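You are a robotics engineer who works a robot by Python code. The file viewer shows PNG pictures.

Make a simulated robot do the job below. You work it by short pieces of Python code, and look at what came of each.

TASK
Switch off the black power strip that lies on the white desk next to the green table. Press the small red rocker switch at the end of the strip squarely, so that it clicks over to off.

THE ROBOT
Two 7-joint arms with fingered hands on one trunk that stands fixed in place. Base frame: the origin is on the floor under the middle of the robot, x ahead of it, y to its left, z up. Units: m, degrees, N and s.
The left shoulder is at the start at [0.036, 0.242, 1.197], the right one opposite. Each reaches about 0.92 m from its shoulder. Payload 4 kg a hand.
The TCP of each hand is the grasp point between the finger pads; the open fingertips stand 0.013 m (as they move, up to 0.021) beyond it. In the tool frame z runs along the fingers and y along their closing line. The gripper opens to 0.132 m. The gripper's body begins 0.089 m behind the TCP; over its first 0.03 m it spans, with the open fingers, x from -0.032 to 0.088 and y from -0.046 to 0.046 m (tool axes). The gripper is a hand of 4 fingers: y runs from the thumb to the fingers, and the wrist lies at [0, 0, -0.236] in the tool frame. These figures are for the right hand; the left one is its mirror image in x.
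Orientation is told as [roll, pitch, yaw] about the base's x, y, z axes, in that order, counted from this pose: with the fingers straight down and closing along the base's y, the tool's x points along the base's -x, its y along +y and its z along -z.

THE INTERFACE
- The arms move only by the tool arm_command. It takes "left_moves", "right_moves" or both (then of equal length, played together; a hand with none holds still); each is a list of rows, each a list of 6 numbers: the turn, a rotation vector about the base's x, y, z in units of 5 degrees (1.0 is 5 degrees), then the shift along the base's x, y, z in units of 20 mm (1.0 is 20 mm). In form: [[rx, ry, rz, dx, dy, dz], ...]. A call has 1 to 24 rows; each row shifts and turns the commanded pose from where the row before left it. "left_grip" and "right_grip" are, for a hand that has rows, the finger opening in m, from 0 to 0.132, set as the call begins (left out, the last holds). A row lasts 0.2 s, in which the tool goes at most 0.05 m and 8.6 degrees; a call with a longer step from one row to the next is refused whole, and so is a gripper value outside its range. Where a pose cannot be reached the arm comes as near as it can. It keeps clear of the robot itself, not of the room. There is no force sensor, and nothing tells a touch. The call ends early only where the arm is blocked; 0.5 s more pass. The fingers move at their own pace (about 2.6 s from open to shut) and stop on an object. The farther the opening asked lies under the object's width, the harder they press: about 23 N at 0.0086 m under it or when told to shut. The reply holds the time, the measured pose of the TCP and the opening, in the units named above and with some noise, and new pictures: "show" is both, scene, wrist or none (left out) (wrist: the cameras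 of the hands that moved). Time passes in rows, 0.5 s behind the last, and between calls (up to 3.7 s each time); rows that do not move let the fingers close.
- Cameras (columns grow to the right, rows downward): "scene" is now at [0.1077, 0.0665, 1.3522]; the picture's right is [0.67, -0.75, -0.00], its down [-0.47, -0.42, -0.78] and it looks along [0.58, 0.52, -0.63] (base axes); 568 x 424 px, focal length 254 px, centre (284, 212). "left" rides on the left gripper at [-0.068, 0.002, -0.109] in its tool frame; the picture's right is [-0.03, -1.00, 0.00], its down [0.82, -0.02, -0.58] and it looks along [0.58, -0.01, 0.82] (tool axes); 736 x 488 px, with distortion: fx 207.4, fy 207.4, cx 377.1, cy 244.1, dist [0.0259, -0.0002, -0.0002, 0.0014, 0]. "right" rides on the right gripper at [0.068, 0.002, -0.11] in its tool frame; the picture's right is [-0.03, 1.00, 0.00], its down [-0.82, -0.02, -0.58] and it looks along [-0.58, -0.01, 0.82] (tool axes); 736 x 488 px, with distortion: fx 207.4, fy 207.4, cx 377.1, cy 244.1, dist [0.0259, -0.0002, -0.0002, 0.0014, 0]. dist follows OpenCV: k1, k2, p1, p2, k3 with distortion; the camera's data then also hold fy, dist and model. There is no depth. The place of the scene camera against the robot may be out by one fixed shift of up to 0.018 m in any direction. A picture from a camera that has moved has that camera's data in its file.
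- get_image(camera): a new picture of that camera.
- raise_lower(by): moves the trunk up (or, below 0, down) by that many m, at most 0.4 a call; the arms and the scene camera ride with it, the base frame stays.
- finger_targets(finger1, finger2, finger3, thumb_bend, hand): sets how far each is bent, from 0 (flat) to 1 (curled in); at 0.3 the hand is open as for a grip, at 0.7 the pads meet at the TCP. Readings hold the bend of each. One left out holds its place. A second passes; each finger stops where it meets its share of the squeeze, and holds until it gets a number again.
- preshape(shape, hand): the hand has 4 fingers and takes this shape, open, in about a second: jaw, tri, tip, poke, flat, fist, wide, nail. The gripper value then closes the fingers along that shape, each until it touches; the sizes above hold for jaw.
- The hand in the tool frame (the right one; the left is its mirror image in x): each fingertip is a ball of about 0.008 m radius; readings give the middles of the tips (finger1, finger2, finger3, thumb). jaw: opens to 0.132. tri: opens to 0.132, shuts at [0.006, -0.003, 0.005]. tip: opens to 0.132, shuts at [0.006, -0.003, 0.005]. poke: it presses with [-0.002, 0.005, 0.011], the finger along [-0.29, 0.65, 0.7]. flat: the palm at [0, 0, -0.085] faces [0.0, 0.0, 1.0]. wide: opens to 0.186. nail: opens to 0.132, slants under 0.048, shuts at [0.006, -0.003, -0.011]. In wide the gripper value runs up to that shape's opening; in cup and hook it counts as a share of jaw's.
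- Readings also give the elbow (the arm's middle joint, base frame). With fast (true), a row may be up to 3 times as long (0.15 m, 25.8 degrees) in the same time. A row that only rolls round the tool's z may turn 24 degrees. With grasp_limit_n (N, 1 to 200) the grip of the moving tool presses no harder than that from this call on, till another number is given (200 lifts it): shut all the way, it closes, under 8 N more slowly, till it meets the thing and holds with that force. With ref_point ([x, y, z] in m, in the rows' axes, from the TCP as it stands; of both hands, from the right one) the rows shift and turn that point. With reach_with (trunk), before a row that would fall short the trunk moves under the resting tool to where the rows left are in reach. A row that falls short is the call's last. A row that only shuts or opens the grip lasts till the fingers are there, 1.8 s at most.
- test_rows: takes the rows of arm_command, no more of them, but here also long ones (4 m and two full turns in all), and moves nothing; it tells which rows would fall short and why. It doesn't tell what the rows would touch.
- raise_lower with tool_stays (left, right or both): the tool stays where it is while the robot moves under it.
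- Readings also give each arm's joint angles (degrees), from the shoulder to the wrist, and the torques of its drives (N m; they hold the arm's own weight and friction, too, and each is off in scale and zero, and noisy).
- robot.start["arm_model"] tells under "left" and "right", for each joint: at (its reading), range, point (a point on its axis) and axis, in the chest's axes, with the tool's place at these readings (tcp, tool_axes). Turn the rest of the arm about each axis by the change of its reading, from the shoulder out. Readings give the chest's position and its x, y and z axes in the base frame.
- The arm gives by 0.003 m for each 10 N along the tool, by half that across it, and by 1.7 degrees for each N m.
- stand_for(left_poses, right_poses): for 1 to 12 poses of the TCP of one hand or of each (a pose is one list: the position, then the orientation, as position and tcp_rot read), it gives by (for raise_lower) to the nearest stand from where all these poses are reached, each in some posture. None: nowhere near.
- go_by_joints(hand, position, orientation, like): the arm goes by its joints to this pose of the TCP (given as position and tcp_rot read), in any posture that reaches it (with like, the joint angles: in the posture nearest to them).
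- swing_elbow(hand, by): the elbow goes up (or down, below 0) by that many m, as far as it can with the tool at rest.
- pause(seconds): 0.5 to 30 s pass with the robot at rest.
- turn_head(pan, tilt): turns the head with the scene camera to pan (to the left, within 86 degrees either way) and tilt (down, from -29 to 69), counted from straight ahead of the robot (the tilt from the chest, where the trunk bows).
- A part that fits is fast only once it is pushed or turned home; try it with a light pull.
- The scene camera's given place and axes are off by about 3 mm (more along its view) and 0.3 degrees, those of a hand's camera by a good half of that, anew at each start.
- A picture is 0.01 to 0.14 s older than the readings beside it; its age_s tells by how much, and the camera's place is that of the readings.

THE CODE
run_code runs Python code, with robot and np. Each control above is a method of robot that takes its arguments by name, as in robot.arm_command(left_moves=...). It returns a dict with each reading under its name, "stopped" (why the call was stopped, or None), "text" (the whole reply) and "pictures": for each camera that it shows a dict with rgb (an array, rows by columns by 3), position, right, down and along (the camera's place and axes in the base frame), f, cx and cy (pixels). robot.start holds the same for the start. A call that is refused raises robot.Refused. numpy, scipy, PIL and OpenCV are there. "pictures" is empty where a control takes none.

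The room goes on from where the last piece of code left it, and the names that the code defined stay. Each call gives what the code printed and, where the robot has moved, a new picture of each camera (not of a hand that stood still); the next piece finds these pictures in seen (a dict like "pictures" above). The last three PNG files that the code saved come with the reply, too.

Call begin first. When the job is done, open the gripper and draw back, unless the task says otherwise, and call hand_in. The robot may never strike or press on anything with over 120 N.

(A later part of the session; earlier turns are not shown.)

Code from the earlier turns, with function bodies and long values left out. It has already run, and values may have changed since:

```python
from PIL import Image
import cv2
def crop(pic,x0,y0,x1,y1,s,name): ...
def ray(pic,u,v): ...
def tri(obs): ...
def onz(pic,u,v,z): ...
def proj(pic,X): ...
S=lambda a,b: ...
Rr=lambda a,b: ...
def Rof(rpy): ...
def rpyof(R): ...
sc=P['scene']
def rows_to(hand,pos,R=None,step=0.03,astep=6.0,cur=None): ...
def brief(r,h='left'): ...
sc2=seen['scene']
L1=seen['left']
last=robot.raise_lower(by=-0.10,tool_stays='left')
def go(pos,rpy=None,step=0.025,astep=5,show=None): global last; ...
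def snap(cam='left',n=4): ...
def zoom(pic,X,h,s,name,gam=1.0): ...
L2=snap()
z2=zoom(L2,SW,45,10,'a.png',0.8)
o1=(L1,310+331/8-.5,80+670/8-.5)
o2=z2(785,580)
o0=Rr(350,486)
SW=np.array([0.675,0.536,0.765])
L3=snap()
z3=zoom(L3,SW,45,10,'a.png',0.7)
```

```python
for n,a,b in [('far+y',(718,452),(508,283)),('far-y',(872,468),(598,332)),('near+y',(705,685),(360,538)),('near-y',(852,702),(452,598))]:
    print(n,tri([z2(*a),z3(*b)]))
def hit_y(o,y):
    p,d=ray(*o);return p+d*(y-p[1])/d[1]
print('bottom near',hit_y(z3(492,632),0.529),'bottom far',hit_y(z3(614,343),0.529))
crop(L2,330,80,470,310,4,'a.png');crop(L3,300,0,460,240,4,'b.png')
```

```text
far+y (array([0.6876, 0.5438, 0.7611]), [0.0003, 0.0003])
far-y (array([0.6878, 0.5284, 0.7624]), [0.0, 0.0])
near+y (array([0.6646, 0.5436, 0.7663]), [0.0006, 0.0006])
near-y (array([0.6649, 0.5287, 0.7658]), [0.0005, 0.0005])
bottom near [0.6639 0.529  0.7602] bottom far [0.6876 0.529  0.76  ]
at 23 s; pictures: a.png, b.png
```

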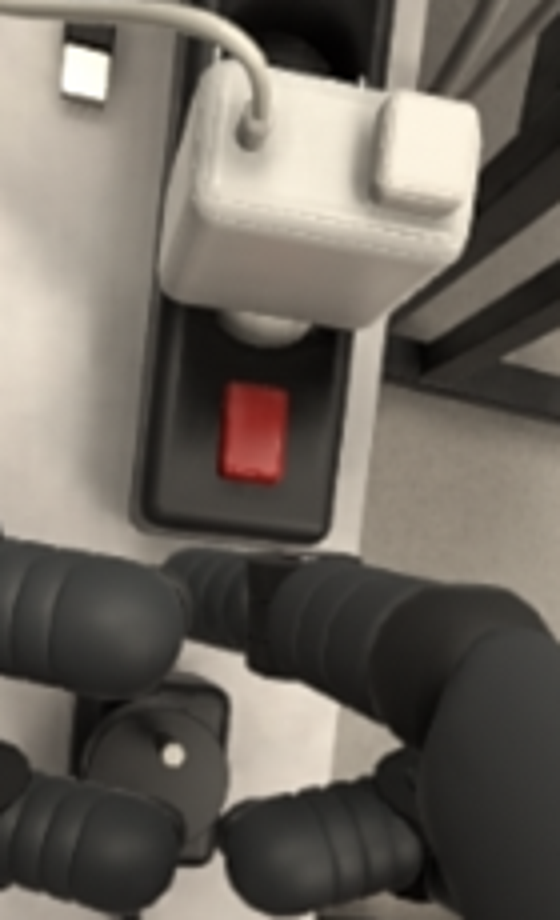

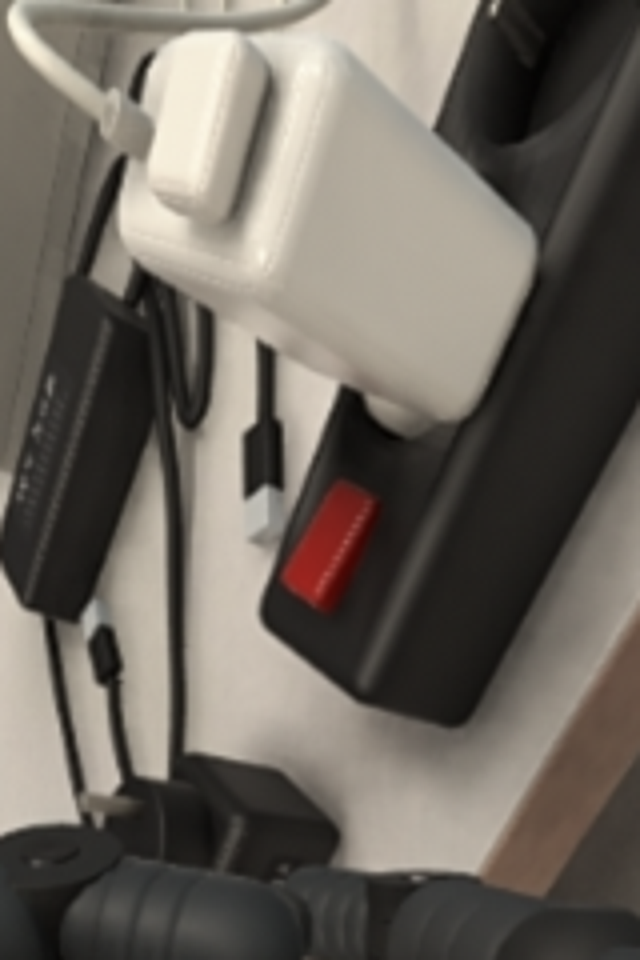

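```python
A=lambda a,b:(L2,330+(a+.5)/4-.5,80+(b+.5)/4-.5)
B=lambda a,b:(L3,300+(a+.5)/4-.5,0+(b+.5)/4-.5)
print('chg near top -y',tri([A(462,255),B(262,285)]))
print('chg near top +y',tri([A(198,215),B(122,240)]))
print('chg near bot -y',tri([A(368,328),B(465,422)]))
print('chg bump',tri([A(455,205),B(205,215)]))
print('pin',tri([A(173,755),B(82,803)]))
print('strip bottom corner',hit_y(B(462,727),0.51), tri([A(325,535),B(365,695)]))
print('desk edge',onz(*A(340,720),0.72),onz(*B(480,870),0.72))
# hand points in the tool frame from the wrist picture (depth assumed from tool x)
cp=np.array([-0.068,0.002,-0.109]);toolcam=dict(L2);toolcam.update(position=cp,right=np.array([-0.03,-1,0]),down=np.array([.82,-.02,-.58]),along=np.array([.58,-.01,.82]))
def tool_pt(u,v,x):
    p,d=ray(toolcam,u,v);return p+d*(x-p[0])/d[0]
for n,(u,v,x) in dict(f1tip=(358,236,-.018),f1dip=(316,228,-.018),f1pip=(222,252,-.018),f2tip=(362,292,.018),f2dip=(322,284,.018),thumbtip=(381,229,-.001),thumbj=(400,233,-0.007),thumbp=(445,243,-0.018)).items():print(n,tool_pt(u,v,x))
print(last['left_fingertips'])
```

```text
chg near top -y (array([0.7044, 0.5096, 0.8101]), [0.0001, 0.0001])
chg near top +y (array([0.7038, 0.5613, 0.8098]), [0.0008, 0.0008])
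chg near bot -y (array([0.7043, 0.5105, 0.7641]), [0.0001, 0.0001])
chg bump (array([0.7086, 0.5159, 0.818 ]), [0.0004, 0.0004])
pin (array([0.5996, 0.5523, 0.792 ]), [0.0003, 0.0003])
strip bottom corner [0.6536 0.51   0.7265] (array([0.6537, 0.5127, 0.7567]), [0.0002, 0.0002])
desk edge [0.6004 0.4887 0.72  ] [0.6275 0.489  0.72  ]
f1tip [-0.018   0.0095 -0.0325]
f1dip [-0.018   0.0292 -0.0267]
f1pip [-0.018   0.0596 -0.046 ]
f2tip [ 0.018   0.0085 -0.0325]
f2dip [ 0.018   0.031  -0.0272]
thumbtip [-0.001  -0.0015  0.0021]
thumbj [-0.007  -0.0117 -0.0116]
thumbp [-0.018  -0.0277 -0.0363]
[[-0.0171, 0.0113, -0.0329], [0.0177, 0.0105, -0.0334], [0.0187, -0.0113, -0.0336], [-0.0004, 0.0, 0.0066]]
at 23 s; pictures: none, as the robot has not moved
```

```python
tipT=np.array([-0.0005,0.0004,0.0063])
def chain(pts,rs):
    o=[]
    for i in range(len(pts)-1):
        for s in np.linspace(0,1,8):o.append(np.r_[np.array(pts[i])*(1-s)+np.array(pts[i+1])*s,rs[i]*(1-s)+rs[i+1]*s])
    return o
fd=np.array([.29,.65,.7])
H=[]
for sx,sy in((-1,1),(1,1),(1,-1)):
    H+=chain([(sx*.018,sy*.011,-.033),(sx*.018,sy*.03,-.027),(sx*.018,sy*.058,-.046),(sx*.018,sy*.03,-.1)],[.009,.011,.013,.014])
H+=chain([tipT-0.022*fd,tipT-0.05*fd,(-.018,-.055,-.05),(-.018,-.03,-.1)],[.011,.012,.014,.014])
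for y in(-.035,0,.035):H+=chain([(.022,y,-.1),(-.04,y,-.1)],[.012,.012])
H+=[np.r_[-.072,0,-.115,.025]]
H=np.array(H)
boxes=dict(chg=([.703,.508,.76],[.737,.563,.835]),pins=([.575,.548,.72],[.603,.556,.794]),adap=([.56,.532,.72],[.618,.572,.778]),strip=([.652,.508,.72],[1,.564,.76]),desk=([.1,.49,.6],[1.5,1.3,.73]))
def clear(rpy,tip):
    R=Rof(rpy);tcp=np.array(tip)-R@tipT;W=H[:,:3]@R.T+tcp
    return {k:round(float((np.linalg.norm(np.maximum(0,np.maximum(np.array(a)-W,W-np.array(b))),axis=1)-H[:,3]).min()),3) for k,(a,b) in boxes.items()},tcp
tipgoal=[0.6685,0.536,0.769]
for rpy in ([-15,-30,10],[-20,-25,10],[-25,-25,0],[-25,-20,0],[-25,-20,10],[-30,-20,0],[-30,-20,10],[-30,-25,0],[-35,-22,0],[-30,-22,-10],[-20,-20,0]):
    c,tcp=clear(rpy,tipgoal);f=Rof(rpy)@fd/np.linalg.norm(fd)
    a=robot.test_rows(left_moves=rows_to('left',[0.63,0.47,0.86],Rof([20,-25,10]),1,200)+rows_to('left',tcp,Rof(rpy),1,200,cur={'left_position':[0.63,0.47,0.86],'left_tcp_rot':[20,-25,10]}))
    print(rpy,round(np.degrees(np.arccos(-f[2])),1),c,a['text'].split('\n')[0][:100])
```

```text
[-15, -30, 10] 28.6 {'chg': 0.025, 'pins': 0.02, 'adap': 0.003, 'strip': 0.017, 'desk': 0.04} every row is in reach
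[-20, -25, 10] 22.8 {'chg': 0.024, 'pins': 0.022, 'adap': 0.006, 'strip': 0.015, 'desk': 0.039} every row is in reach
[-25, -25, 0] 18.5 {'chg': 0.019, 'pins': 0.023, 'adap': 0.014, 'strip': 0.012, 'desk': 0.036} every row is in reach
[-25, -20, 0] 17.2 {'chg': 0.017, 'pins': 0.026, 'adap': 0.016, 'strip': 0.013, 'desk': 0.038} every row is in reach
[-25, -20, 10] 17.2 {'chg': 0.022, 'pins': 0.024, 'adap': 0.009, 'strip': 0.014, 'desk': 0.038} every row is in reach
[-30, -20, 0] 12.6 {'chg': 0.016, 'pins': 0.026, 'adap': 0.016, 'strip': 0.011, 'desk': 0.035} every row is in reach
[-30, -20, 10] 12.6 {'chg': 0.023, 'pins': 0.025, 'adap': 0.01, 'strip': 0.012, 'desk': 0.035} every row is in reach
[-30, -25, 0] 14.5 {'chg': 0.018, 'pins': 0.023, 'adap': 0.014, 'strip': 0.01, 'desk': 0.033} every row is in reach
[-35, -22, 0] 9.0 {'chg': 0.017, 'pins': 0.024, 'adap': 0.016, 'strip': 0.009, 'desk': 0.028} every row is in reach
[-30, -22, -10] 13.2 {'chg': 0.01, 'pins': 0.024, 'adap': 0.018, 'strip': 0.012, 'desk': 0.034} every row is in reach
[-20, -20, 0] 21.9 {'chg': 0.017, 'pins': 0.027, 'adap': 0.015, 'strip': 0.015, 'desk': 0.042} every row is in reach
at 23 s; pictures: scene
```

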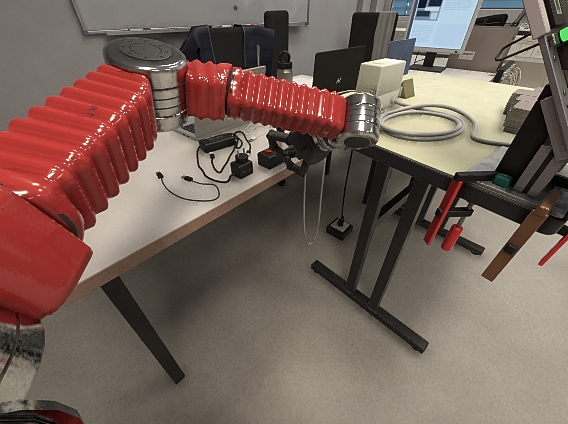

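```python
lid,e=tri([(sc,228,155),(L3,151,62)]);print('lid corner',lid,e, tri([(sc2,213,115),(L3,151,62)]))
RP=[-28,-20,0];R=Rof(RP)
print('wrist',np.array(tipgoal)-R@tipT-0.236*R[:,2])
go([0.63,0.47,0.86],[20,-25,10])
if lid[1]>0.74:
    go([0.655,0.536,0.86],RP)
```

```text
lid corner [0.6234 0.81   0.9186] [0.0007, 0.0007] (array([0.6247, 0.8108, 0.921 ]), [0.002, 0.002])
wrist [0.5948 0.6494 0.97  ]
stopped None t 25.3 left [0.629, 0.4691, 0.8596] [20.0, -24.7, 10.0] q [134.0, 61.9, -106.2, 99.2, -108.1, 93.2, -41.9] elbow [0.2729, 0.5389, 1.0237] chest [0.0777, -0.001, 0.9492]
stopped None t 28.0 left [0.6557, 0.5363, 0.8596] [-28.3, -19.9, 0.3] q [121.3, 62.9, -92.0, 49.8, -60.0, 89.6, -104.9] elbow [0.279, 0.5415, 0.9906] chest [0.0776, -0.0008, 0.9492]
at 28 s; pictures: scene, left
```

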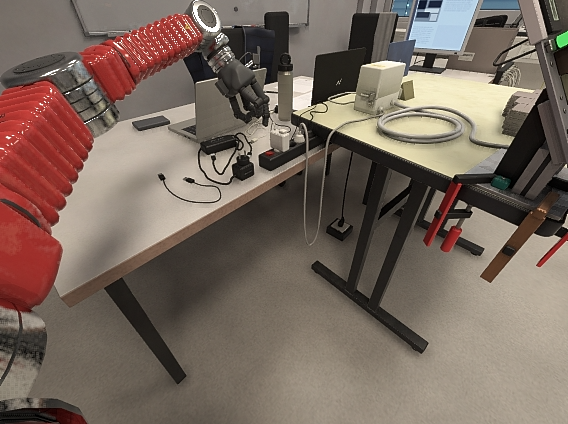

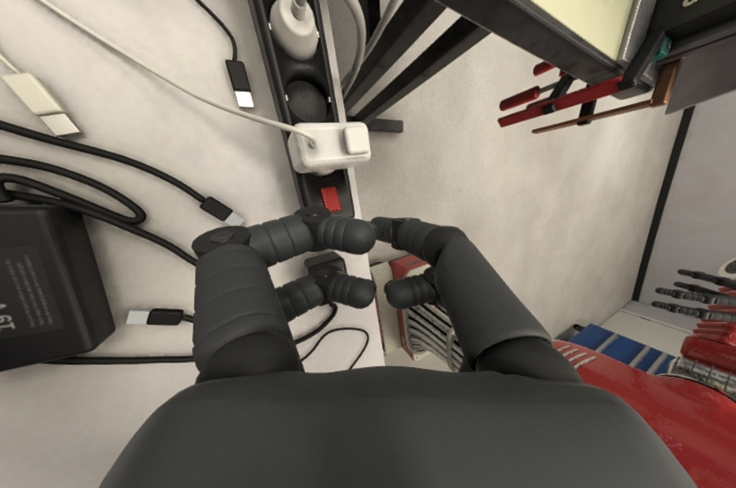

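```python
def tipnow(r):
    return np.array(r['left_position'])+Rof(r['left_tcp_rot'])@np.array(r['left_fingertips'][3])
def tcp_for(tip): return np.array(tip)-Rof(RP)@tipT
L4=snap();print('pred',proj(L4,[0.6762,0.5361,0.764]))
go(tcp_for([0.664,0.536,0.815]),RP,step=0.012)
go(tcp_for([0.669,0.536,0.790]),RP,step=0.008)
last=robot.pause(seconds=0.5);print(tipnow(last),last['left_fingertips'])
L5=snap()
C=np.array([[0.6877,0.5437,0.7617],[0.6877,0.5285,0.7617],[0.6647,0.5285,0.766],[0.6647,0.5437,0.766]])
def overlay(pic,name,h=45,s=10,ctr=None):
    f=zoom(pic,SW if ctr is None else ctr,h,s,name,0.7);_,u0,v0=f(0,0)
    im=cv2.imread(name)
    for u,v in proj(pic,C):cv2.circle(im,(int((u-u0)*s),int((v-v0)*s)),4,(0,255,0),1)
    u,v=proj(pic,tipnow(last))[0];cv2.circle(im,(int((u-u0)*s),int((v-v0)*s)),5,(255,255,0),2)
    cv2.imwrite(name,im);return f
overlay(L4,'a.png');overlay(L5,'b.png')
```

```text
pred [[331.0741 199.373 ]]
stopped None t 29.3 left [0.6633, 0.5394, 0.8203] [-28.0, -20.0, -0.1] q [116.4, 62.7, -91.6, 49.0, -59.2, 86.0, -107.8] elbow [0.282, 0.5426, 0.9766] chest [0.0776, -0.001, 0.9493]
stopped None t 30.6 left [0.6663, 0.5371, 0.7934] [-28.0, -19.9, -0.2] q [113.3, 62.6, -91.4, 49.1, -58.5, 83.6, -109.1] elbow [0.2855, 0.5437, 0.9645] chest [0.0778, -0.001, 0.9492]
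[0.6687 0.5341 0.7884] [[-0.0171, 0.0113, -0.0329], [0.0177, 0.0105, -0.0334], [0.0187, -0.0113, -0.0336], [-0.0004, 0.0, 0.0066]]
a.png origin 286 155 scale 10
b.png origin 316 173 scale 10
at 31 s; pictures: scene, left, a.png, b.png
```

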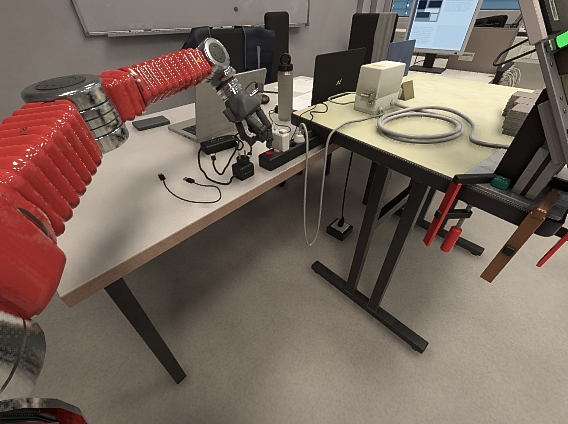

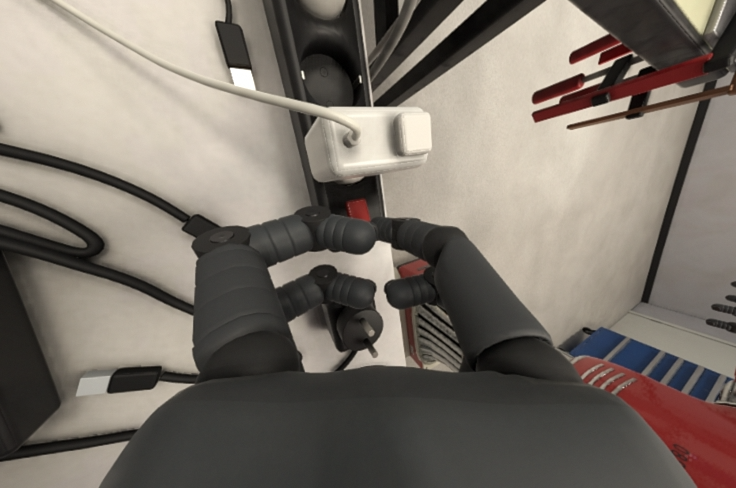

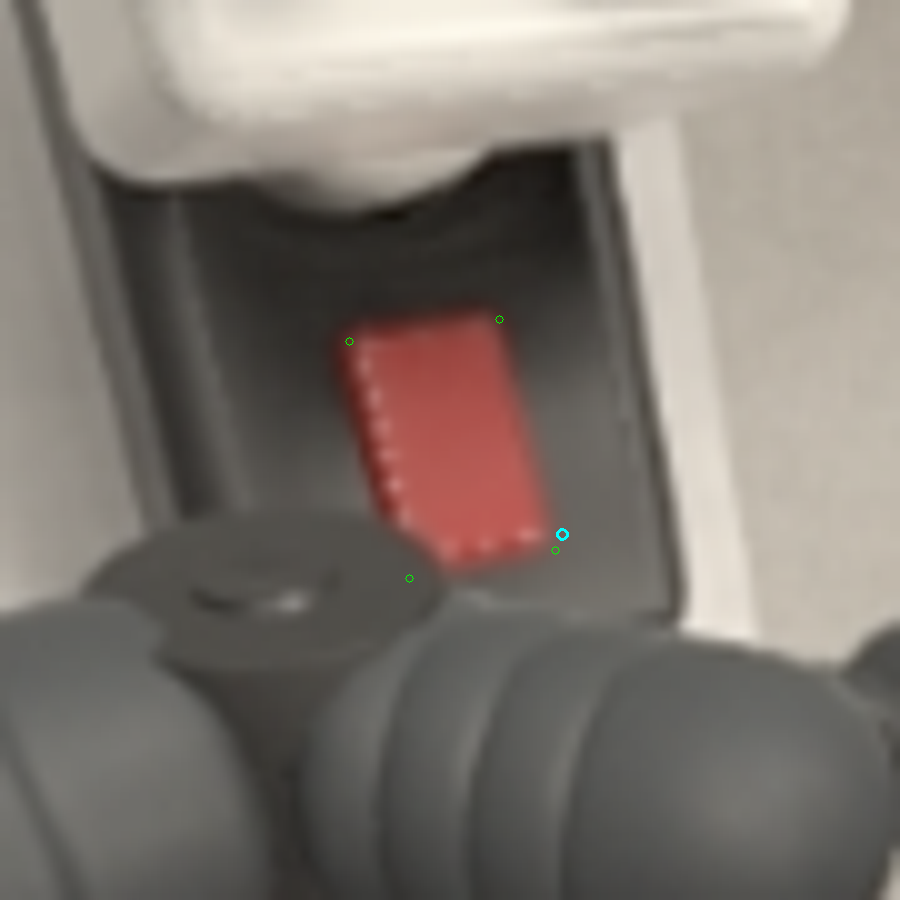

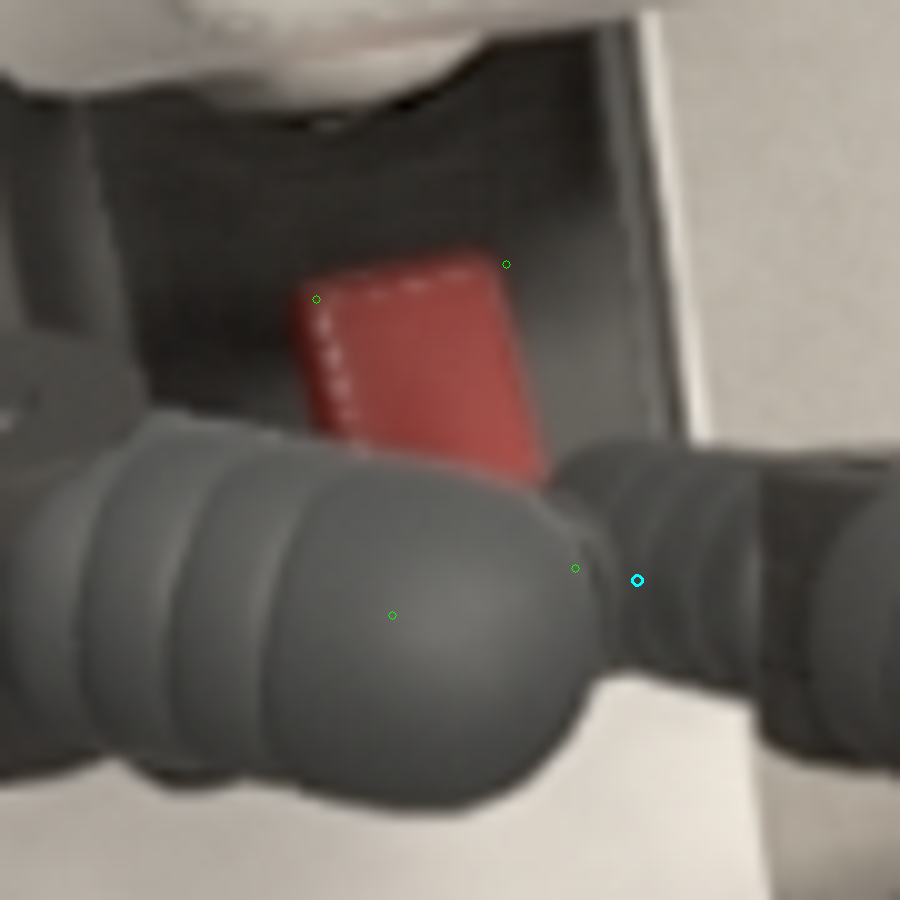

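```python
def nudge(d,n=2):
    global last
    last=robot.arm_command(left_moves=[[0,0,0]+[float(x)/n/0.02 for x in d]]*n+[[0]*6])
    print('stop',last['stopped'],'tip',tipnow(last),'rot',last['left_tcp_rot'],'thumb',last['left_fingertips'][3],'bend',last['left_bend'][3],'tq',last['left_joint torques'])
nudge([0.0003,0.002,-0.006],3)
nudge([0,0,-0.005],3)
L6=snap();overlay(L6,'a.png')
```

```text
stop None tip [0.6688 0.5361 0.7836] rot [-28.0, -20.0, -0.1] thumb [-0.0004, 0.0, 0.0066] bend 0.31 tq [15.86, -1.69, 6.4, 0.39, 0.58, -0.12, -0.03]
stop None tip [0.6695 0.5358 0.7776] rot [-28.0, -19.9, 0.0] thumb [-0.0004, 0.0, 0.0066] bend 0.31 tq [15.61, -2.83, 6.55, -0.41, 0.52, -0.13, -0.05]
a.png origin 324 173 scale 10
at 33 s; pictures: scene, left, a.png
```

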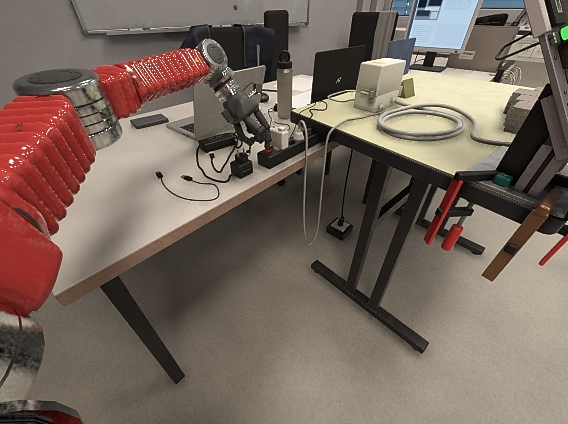

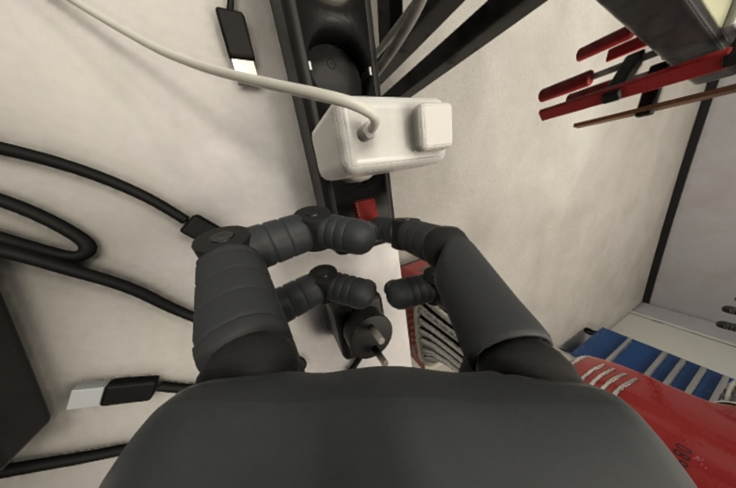

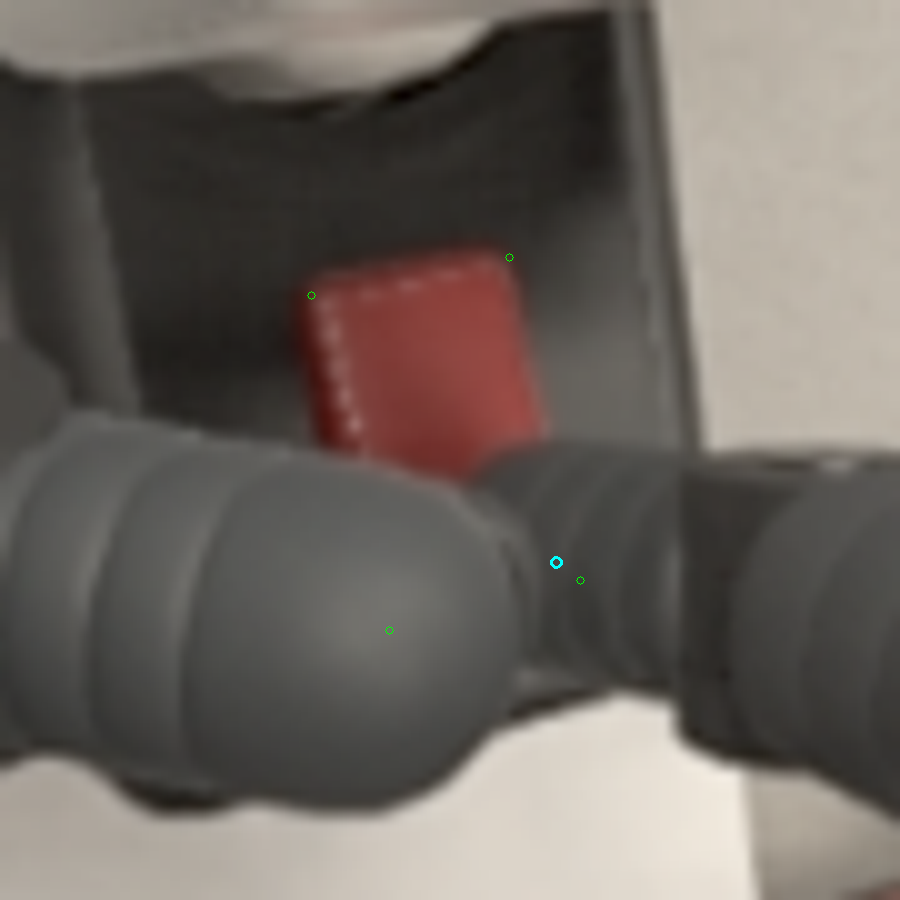

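```python
ims=[]
def grab():
    p=snap(n=3);ims.append(np.array(Image.fromarray((255*(p['rgb']/255)**0.7).astype(np.uint8)).crop((335,180,405,250)).resize((490,490),Image.BICUBIC)))
grab()
nudge([-0.0003,0,-0.004]);grab()
nudge([0,0,-0.002]);grab()
nudge([0,0,-0.002]);grab()
Image.fromarray(np.vstack([np.hstack(ims[:2]),np.hstack(ims[2:4])])).save('a.png')
```

```text
stop None tip [0.668  0.5375 0.7741] rot [-28.0, -20.0, -0.1] thumb [-0.0004, 0.0, 0.0066] bend 0.31 tq [14.52, -2.64, 6.0, -0.18, 0.36, -0.03, -0.11]
stop None tip [0.6683 0.5361 0.7727] rot [-28.0, -20.0, -0.1] thumb [-0.0004, 0.0, 0.0066] bend 0.31 tq [15.01, -1.79, 5.95, 0.12, 0.4, -0.07, -0.05]
stop None tip [0.6663 0.5376 0.7734] rot [-28.0, -20.0, -0.1] thumb [-0.0001, -0.0009, 0.0046] bend 0.31 tq [14.65, -1.98, 5.84, -0.23, 0.28, -0.52, -0.09]
at 36 s; pictures: scene, left, a.png
```

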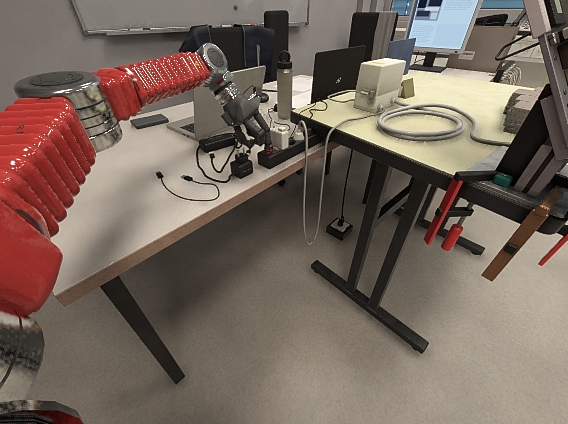

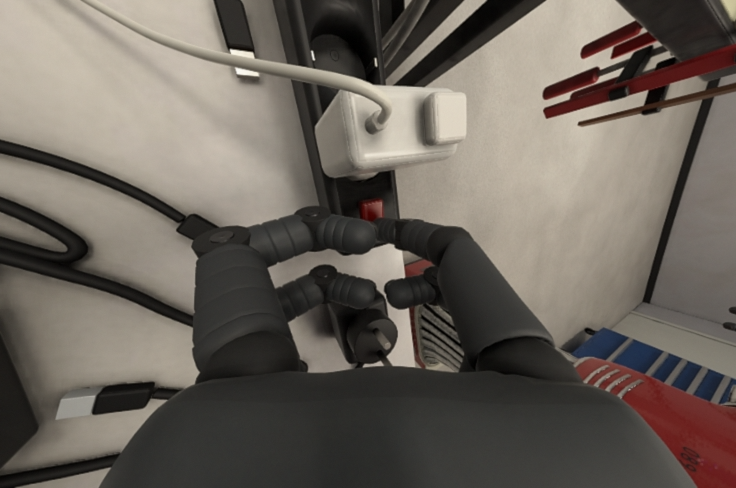

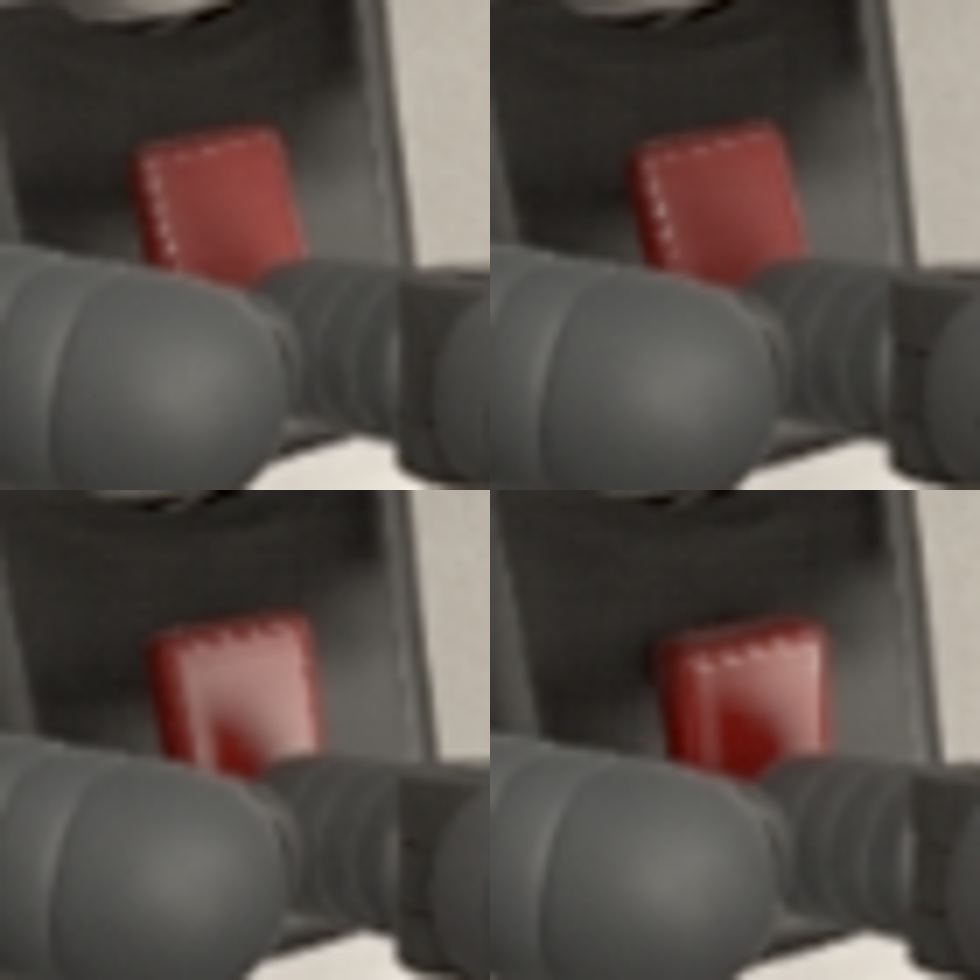

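```python
nudge([0,0,0.02],4)
go([0.655,0.536,0.86],RP,step=0.015)
L7=snap();overlay(L7,'a.png')
go([0.63,0.47,0.86],[20,-25,10])
go([0.63,0.455,0.80],[55,-20,10])
last=robot.pause(seconds=1.0)
L8=snap()
z8=zoom(L8,SW,45,10,'b.png',0.7)
```

```text
stop None tip [0.6673 0.5378 0.7896] rot [-27.9, -19.9, -0.1] thumb [0.0003, 0.0001, 0.0057] bend 0.31 tq [16.0, -3.13, 6.25, -0.38, 0.46, -0.12, -0.02]
stopped None t 38.0 left [0.6534, 0.5352, 0.8608] [-27.9, -19.9, -0.1] q [125.4, 63.3, -96.3, 50.7, -58.2, 89.5, -104.8] elbow [0.2754, 0.5452, 0.989] chest [0.081, 0.0004, 0.9414]
a.png origin 286 152 scale 10
stopped None t 40.7 left [0.6309, 0.4704, 0.8597] [20.0, -25.3, 9.9] q [139.0, 61.7, -110.4, 99.4, -106.5, 92.0, -41.8] elbow [0.2709, 0.5413, 1.0276] chest [0.081, 0.0005, 0.9414]
stopped None t 42.7 left [0.6291, 0.4561, 0.8001] [55.0, -20.0, 9.9] q [128.1, 40.4, -122.7, 91.3, -117.3, 110.1, -26.4] elbow [0.3718, 0.4497, 1.0264] chest [0.0794, 0.0001, 0.9464]
b.png origin 337 92 scale 10
at 44 s; pictures: scene, left, a.png, b.png
```

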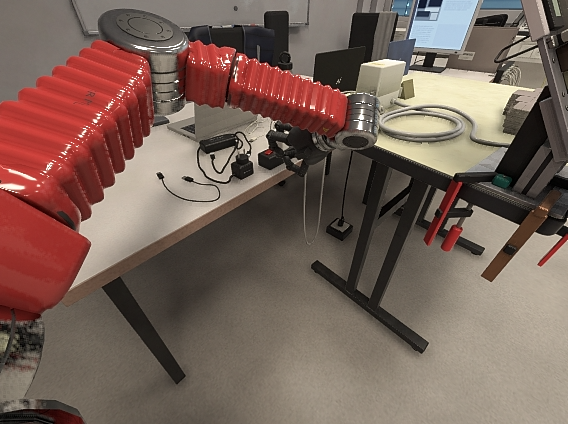

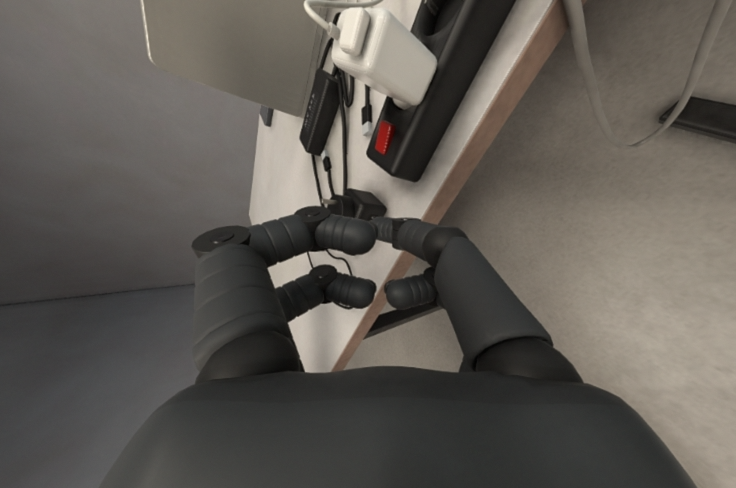

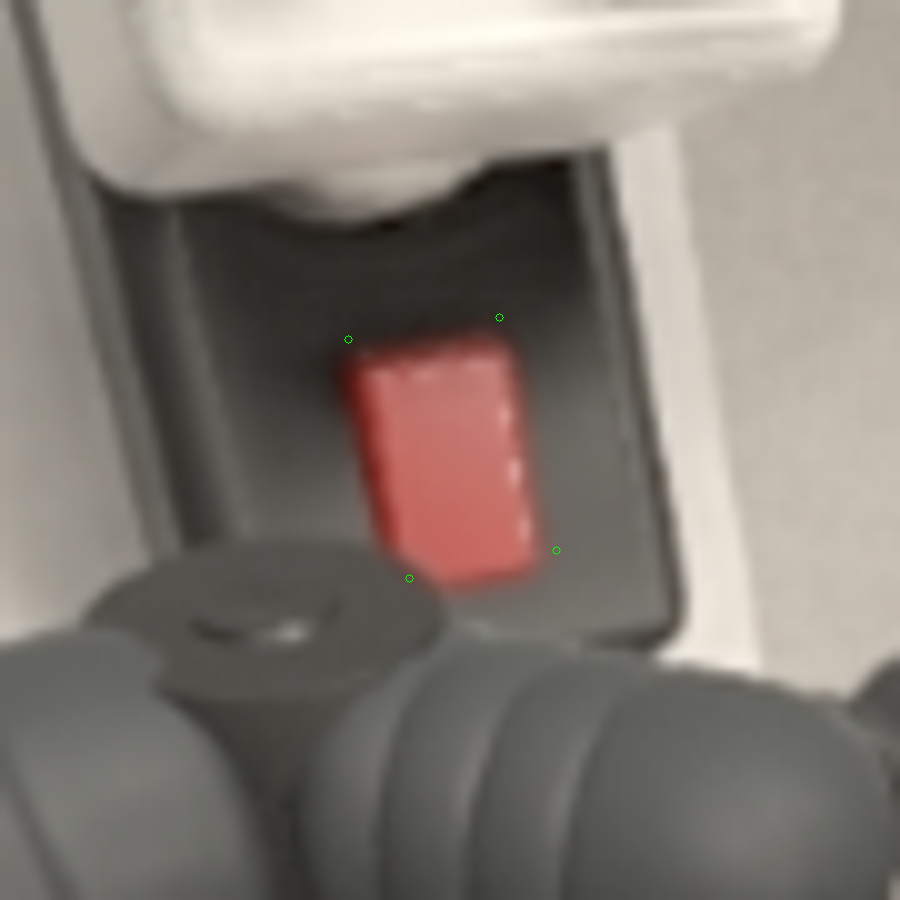

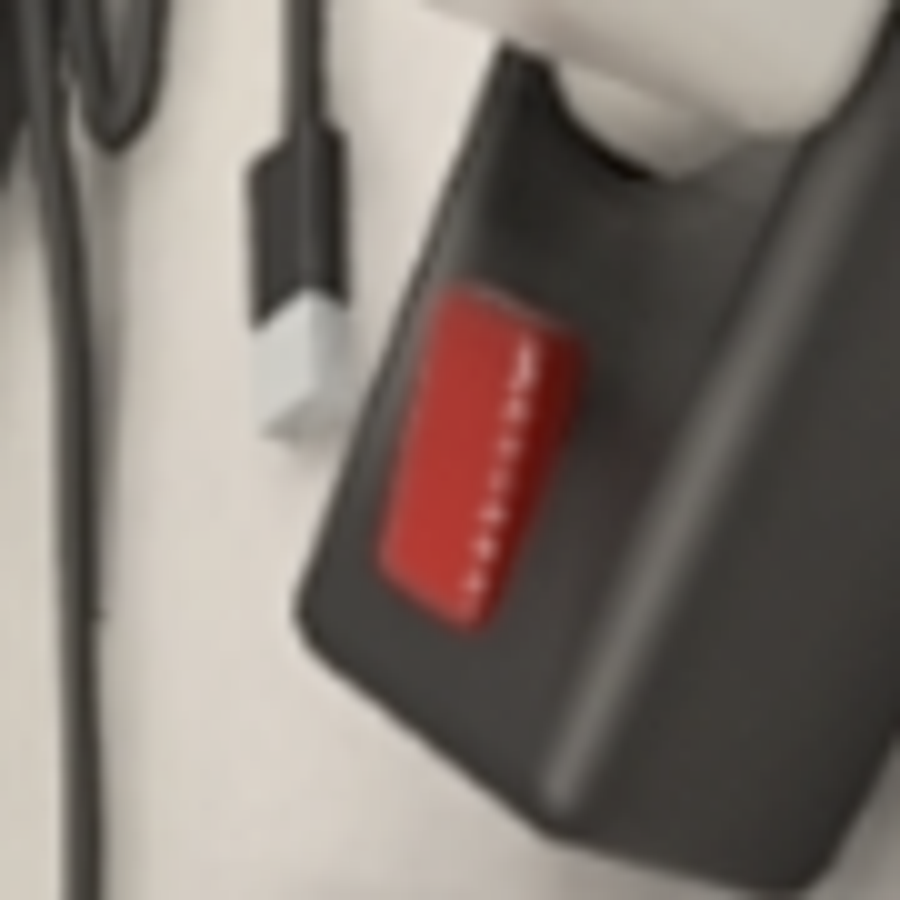

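```python
go([0.62,0.46,0.88],[20,-25,10])
go([0.56,0.50,0.97],[-10,-30,15])
last=robot.preshape(shape='jaw',hand='left');brief(last);print(last['left_grip_width'])
last=robot.pause(seconds=2.0)
L9=snap();zoom(L9,SW,45,10,'a.png',0.8)
s9=snap('scene');zoom(s9,SW,50,9,'b.png',0.8)
```

```text
stopped None t 45.7 left [0.6203, 0.4582, 0.8806] [20.3, -24.9, 10.2] q [139.2, 61.2, -108.3, 100.8, -105.6, 95.5, -40.7] elbow [0.2692, 0.5379, 1.037] chest [0.0799, -0.0002, 0.9462]
stopped None t 47.4 left [0.5613, 0.5006, 0.9687] [-9.9, -30.0, 14.7] q [146.4, 80.1, -95.1, 98.6, -86.2, 91.1, -58.8] elbow [0.1693, 0.5856, 0.9965] chest [0.0797, -0.0002, 0.9463]
stopped None t 48.3 left [0.5612, 0.5008, 0.9685] [-9.8, -30.0, 14.7] q [146.4, 80.0, -95.2, 98.6, -86.2, 91.1, -58.7] elbow [0.171, 0.5857, 0.9946] chest [0.0794, -0.0, 0.9463]
0.1278
a.png origin 302 105 scale 10
b.png origin 224 103 scale 9
at 50 s; pictures: scene, left, a.png, b.png
```

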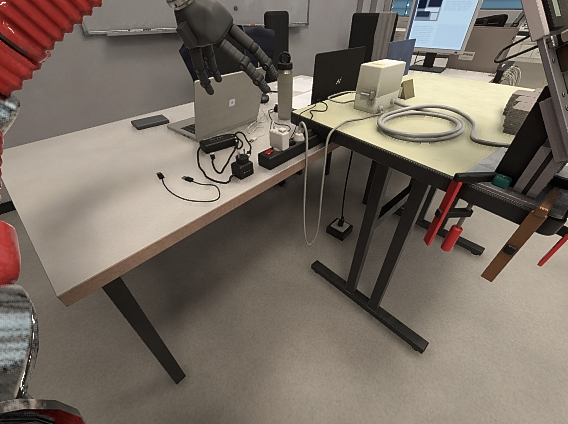

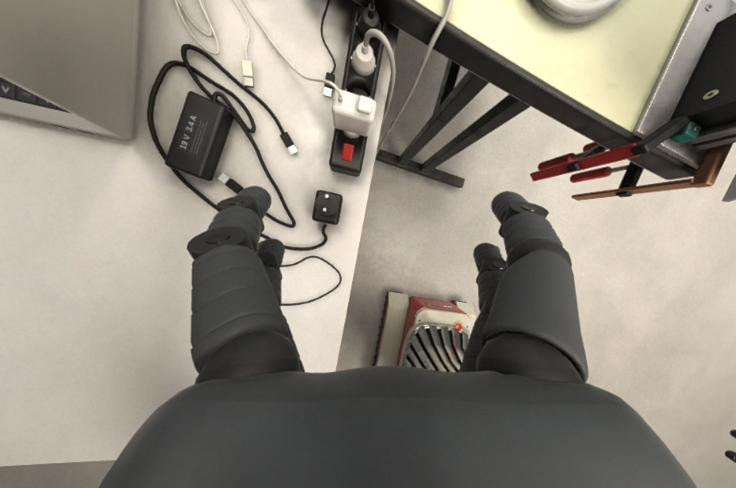

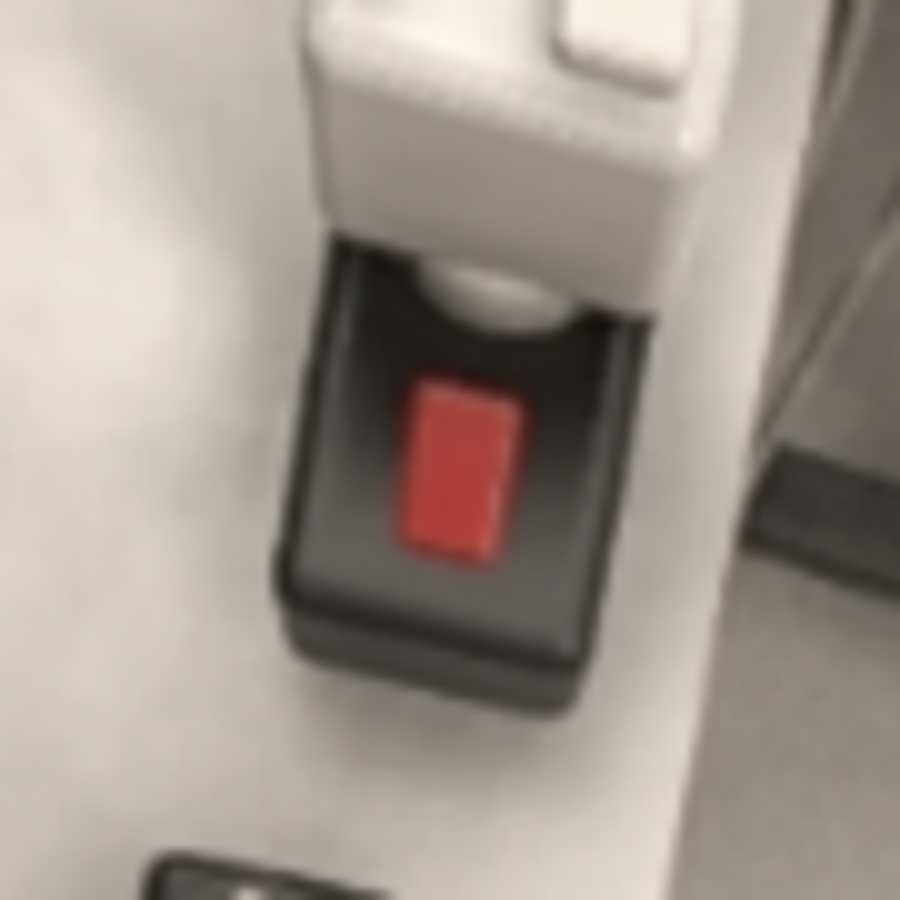

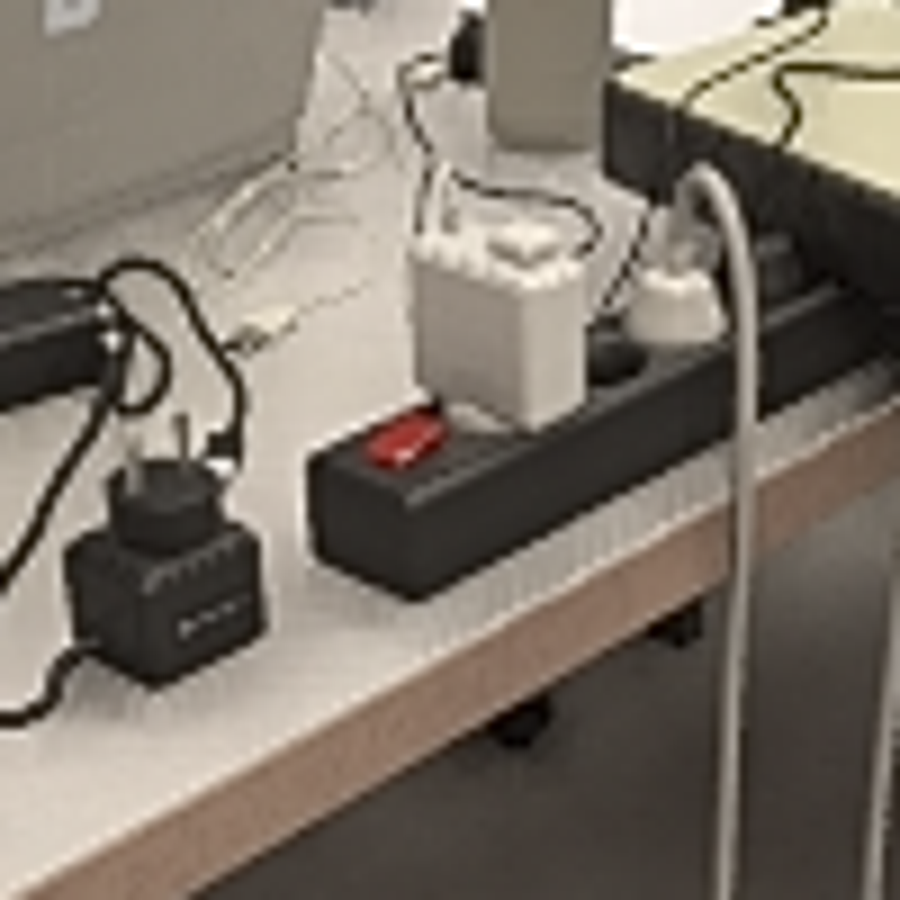

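Request:
hand_in()

```text
Handed in.
```

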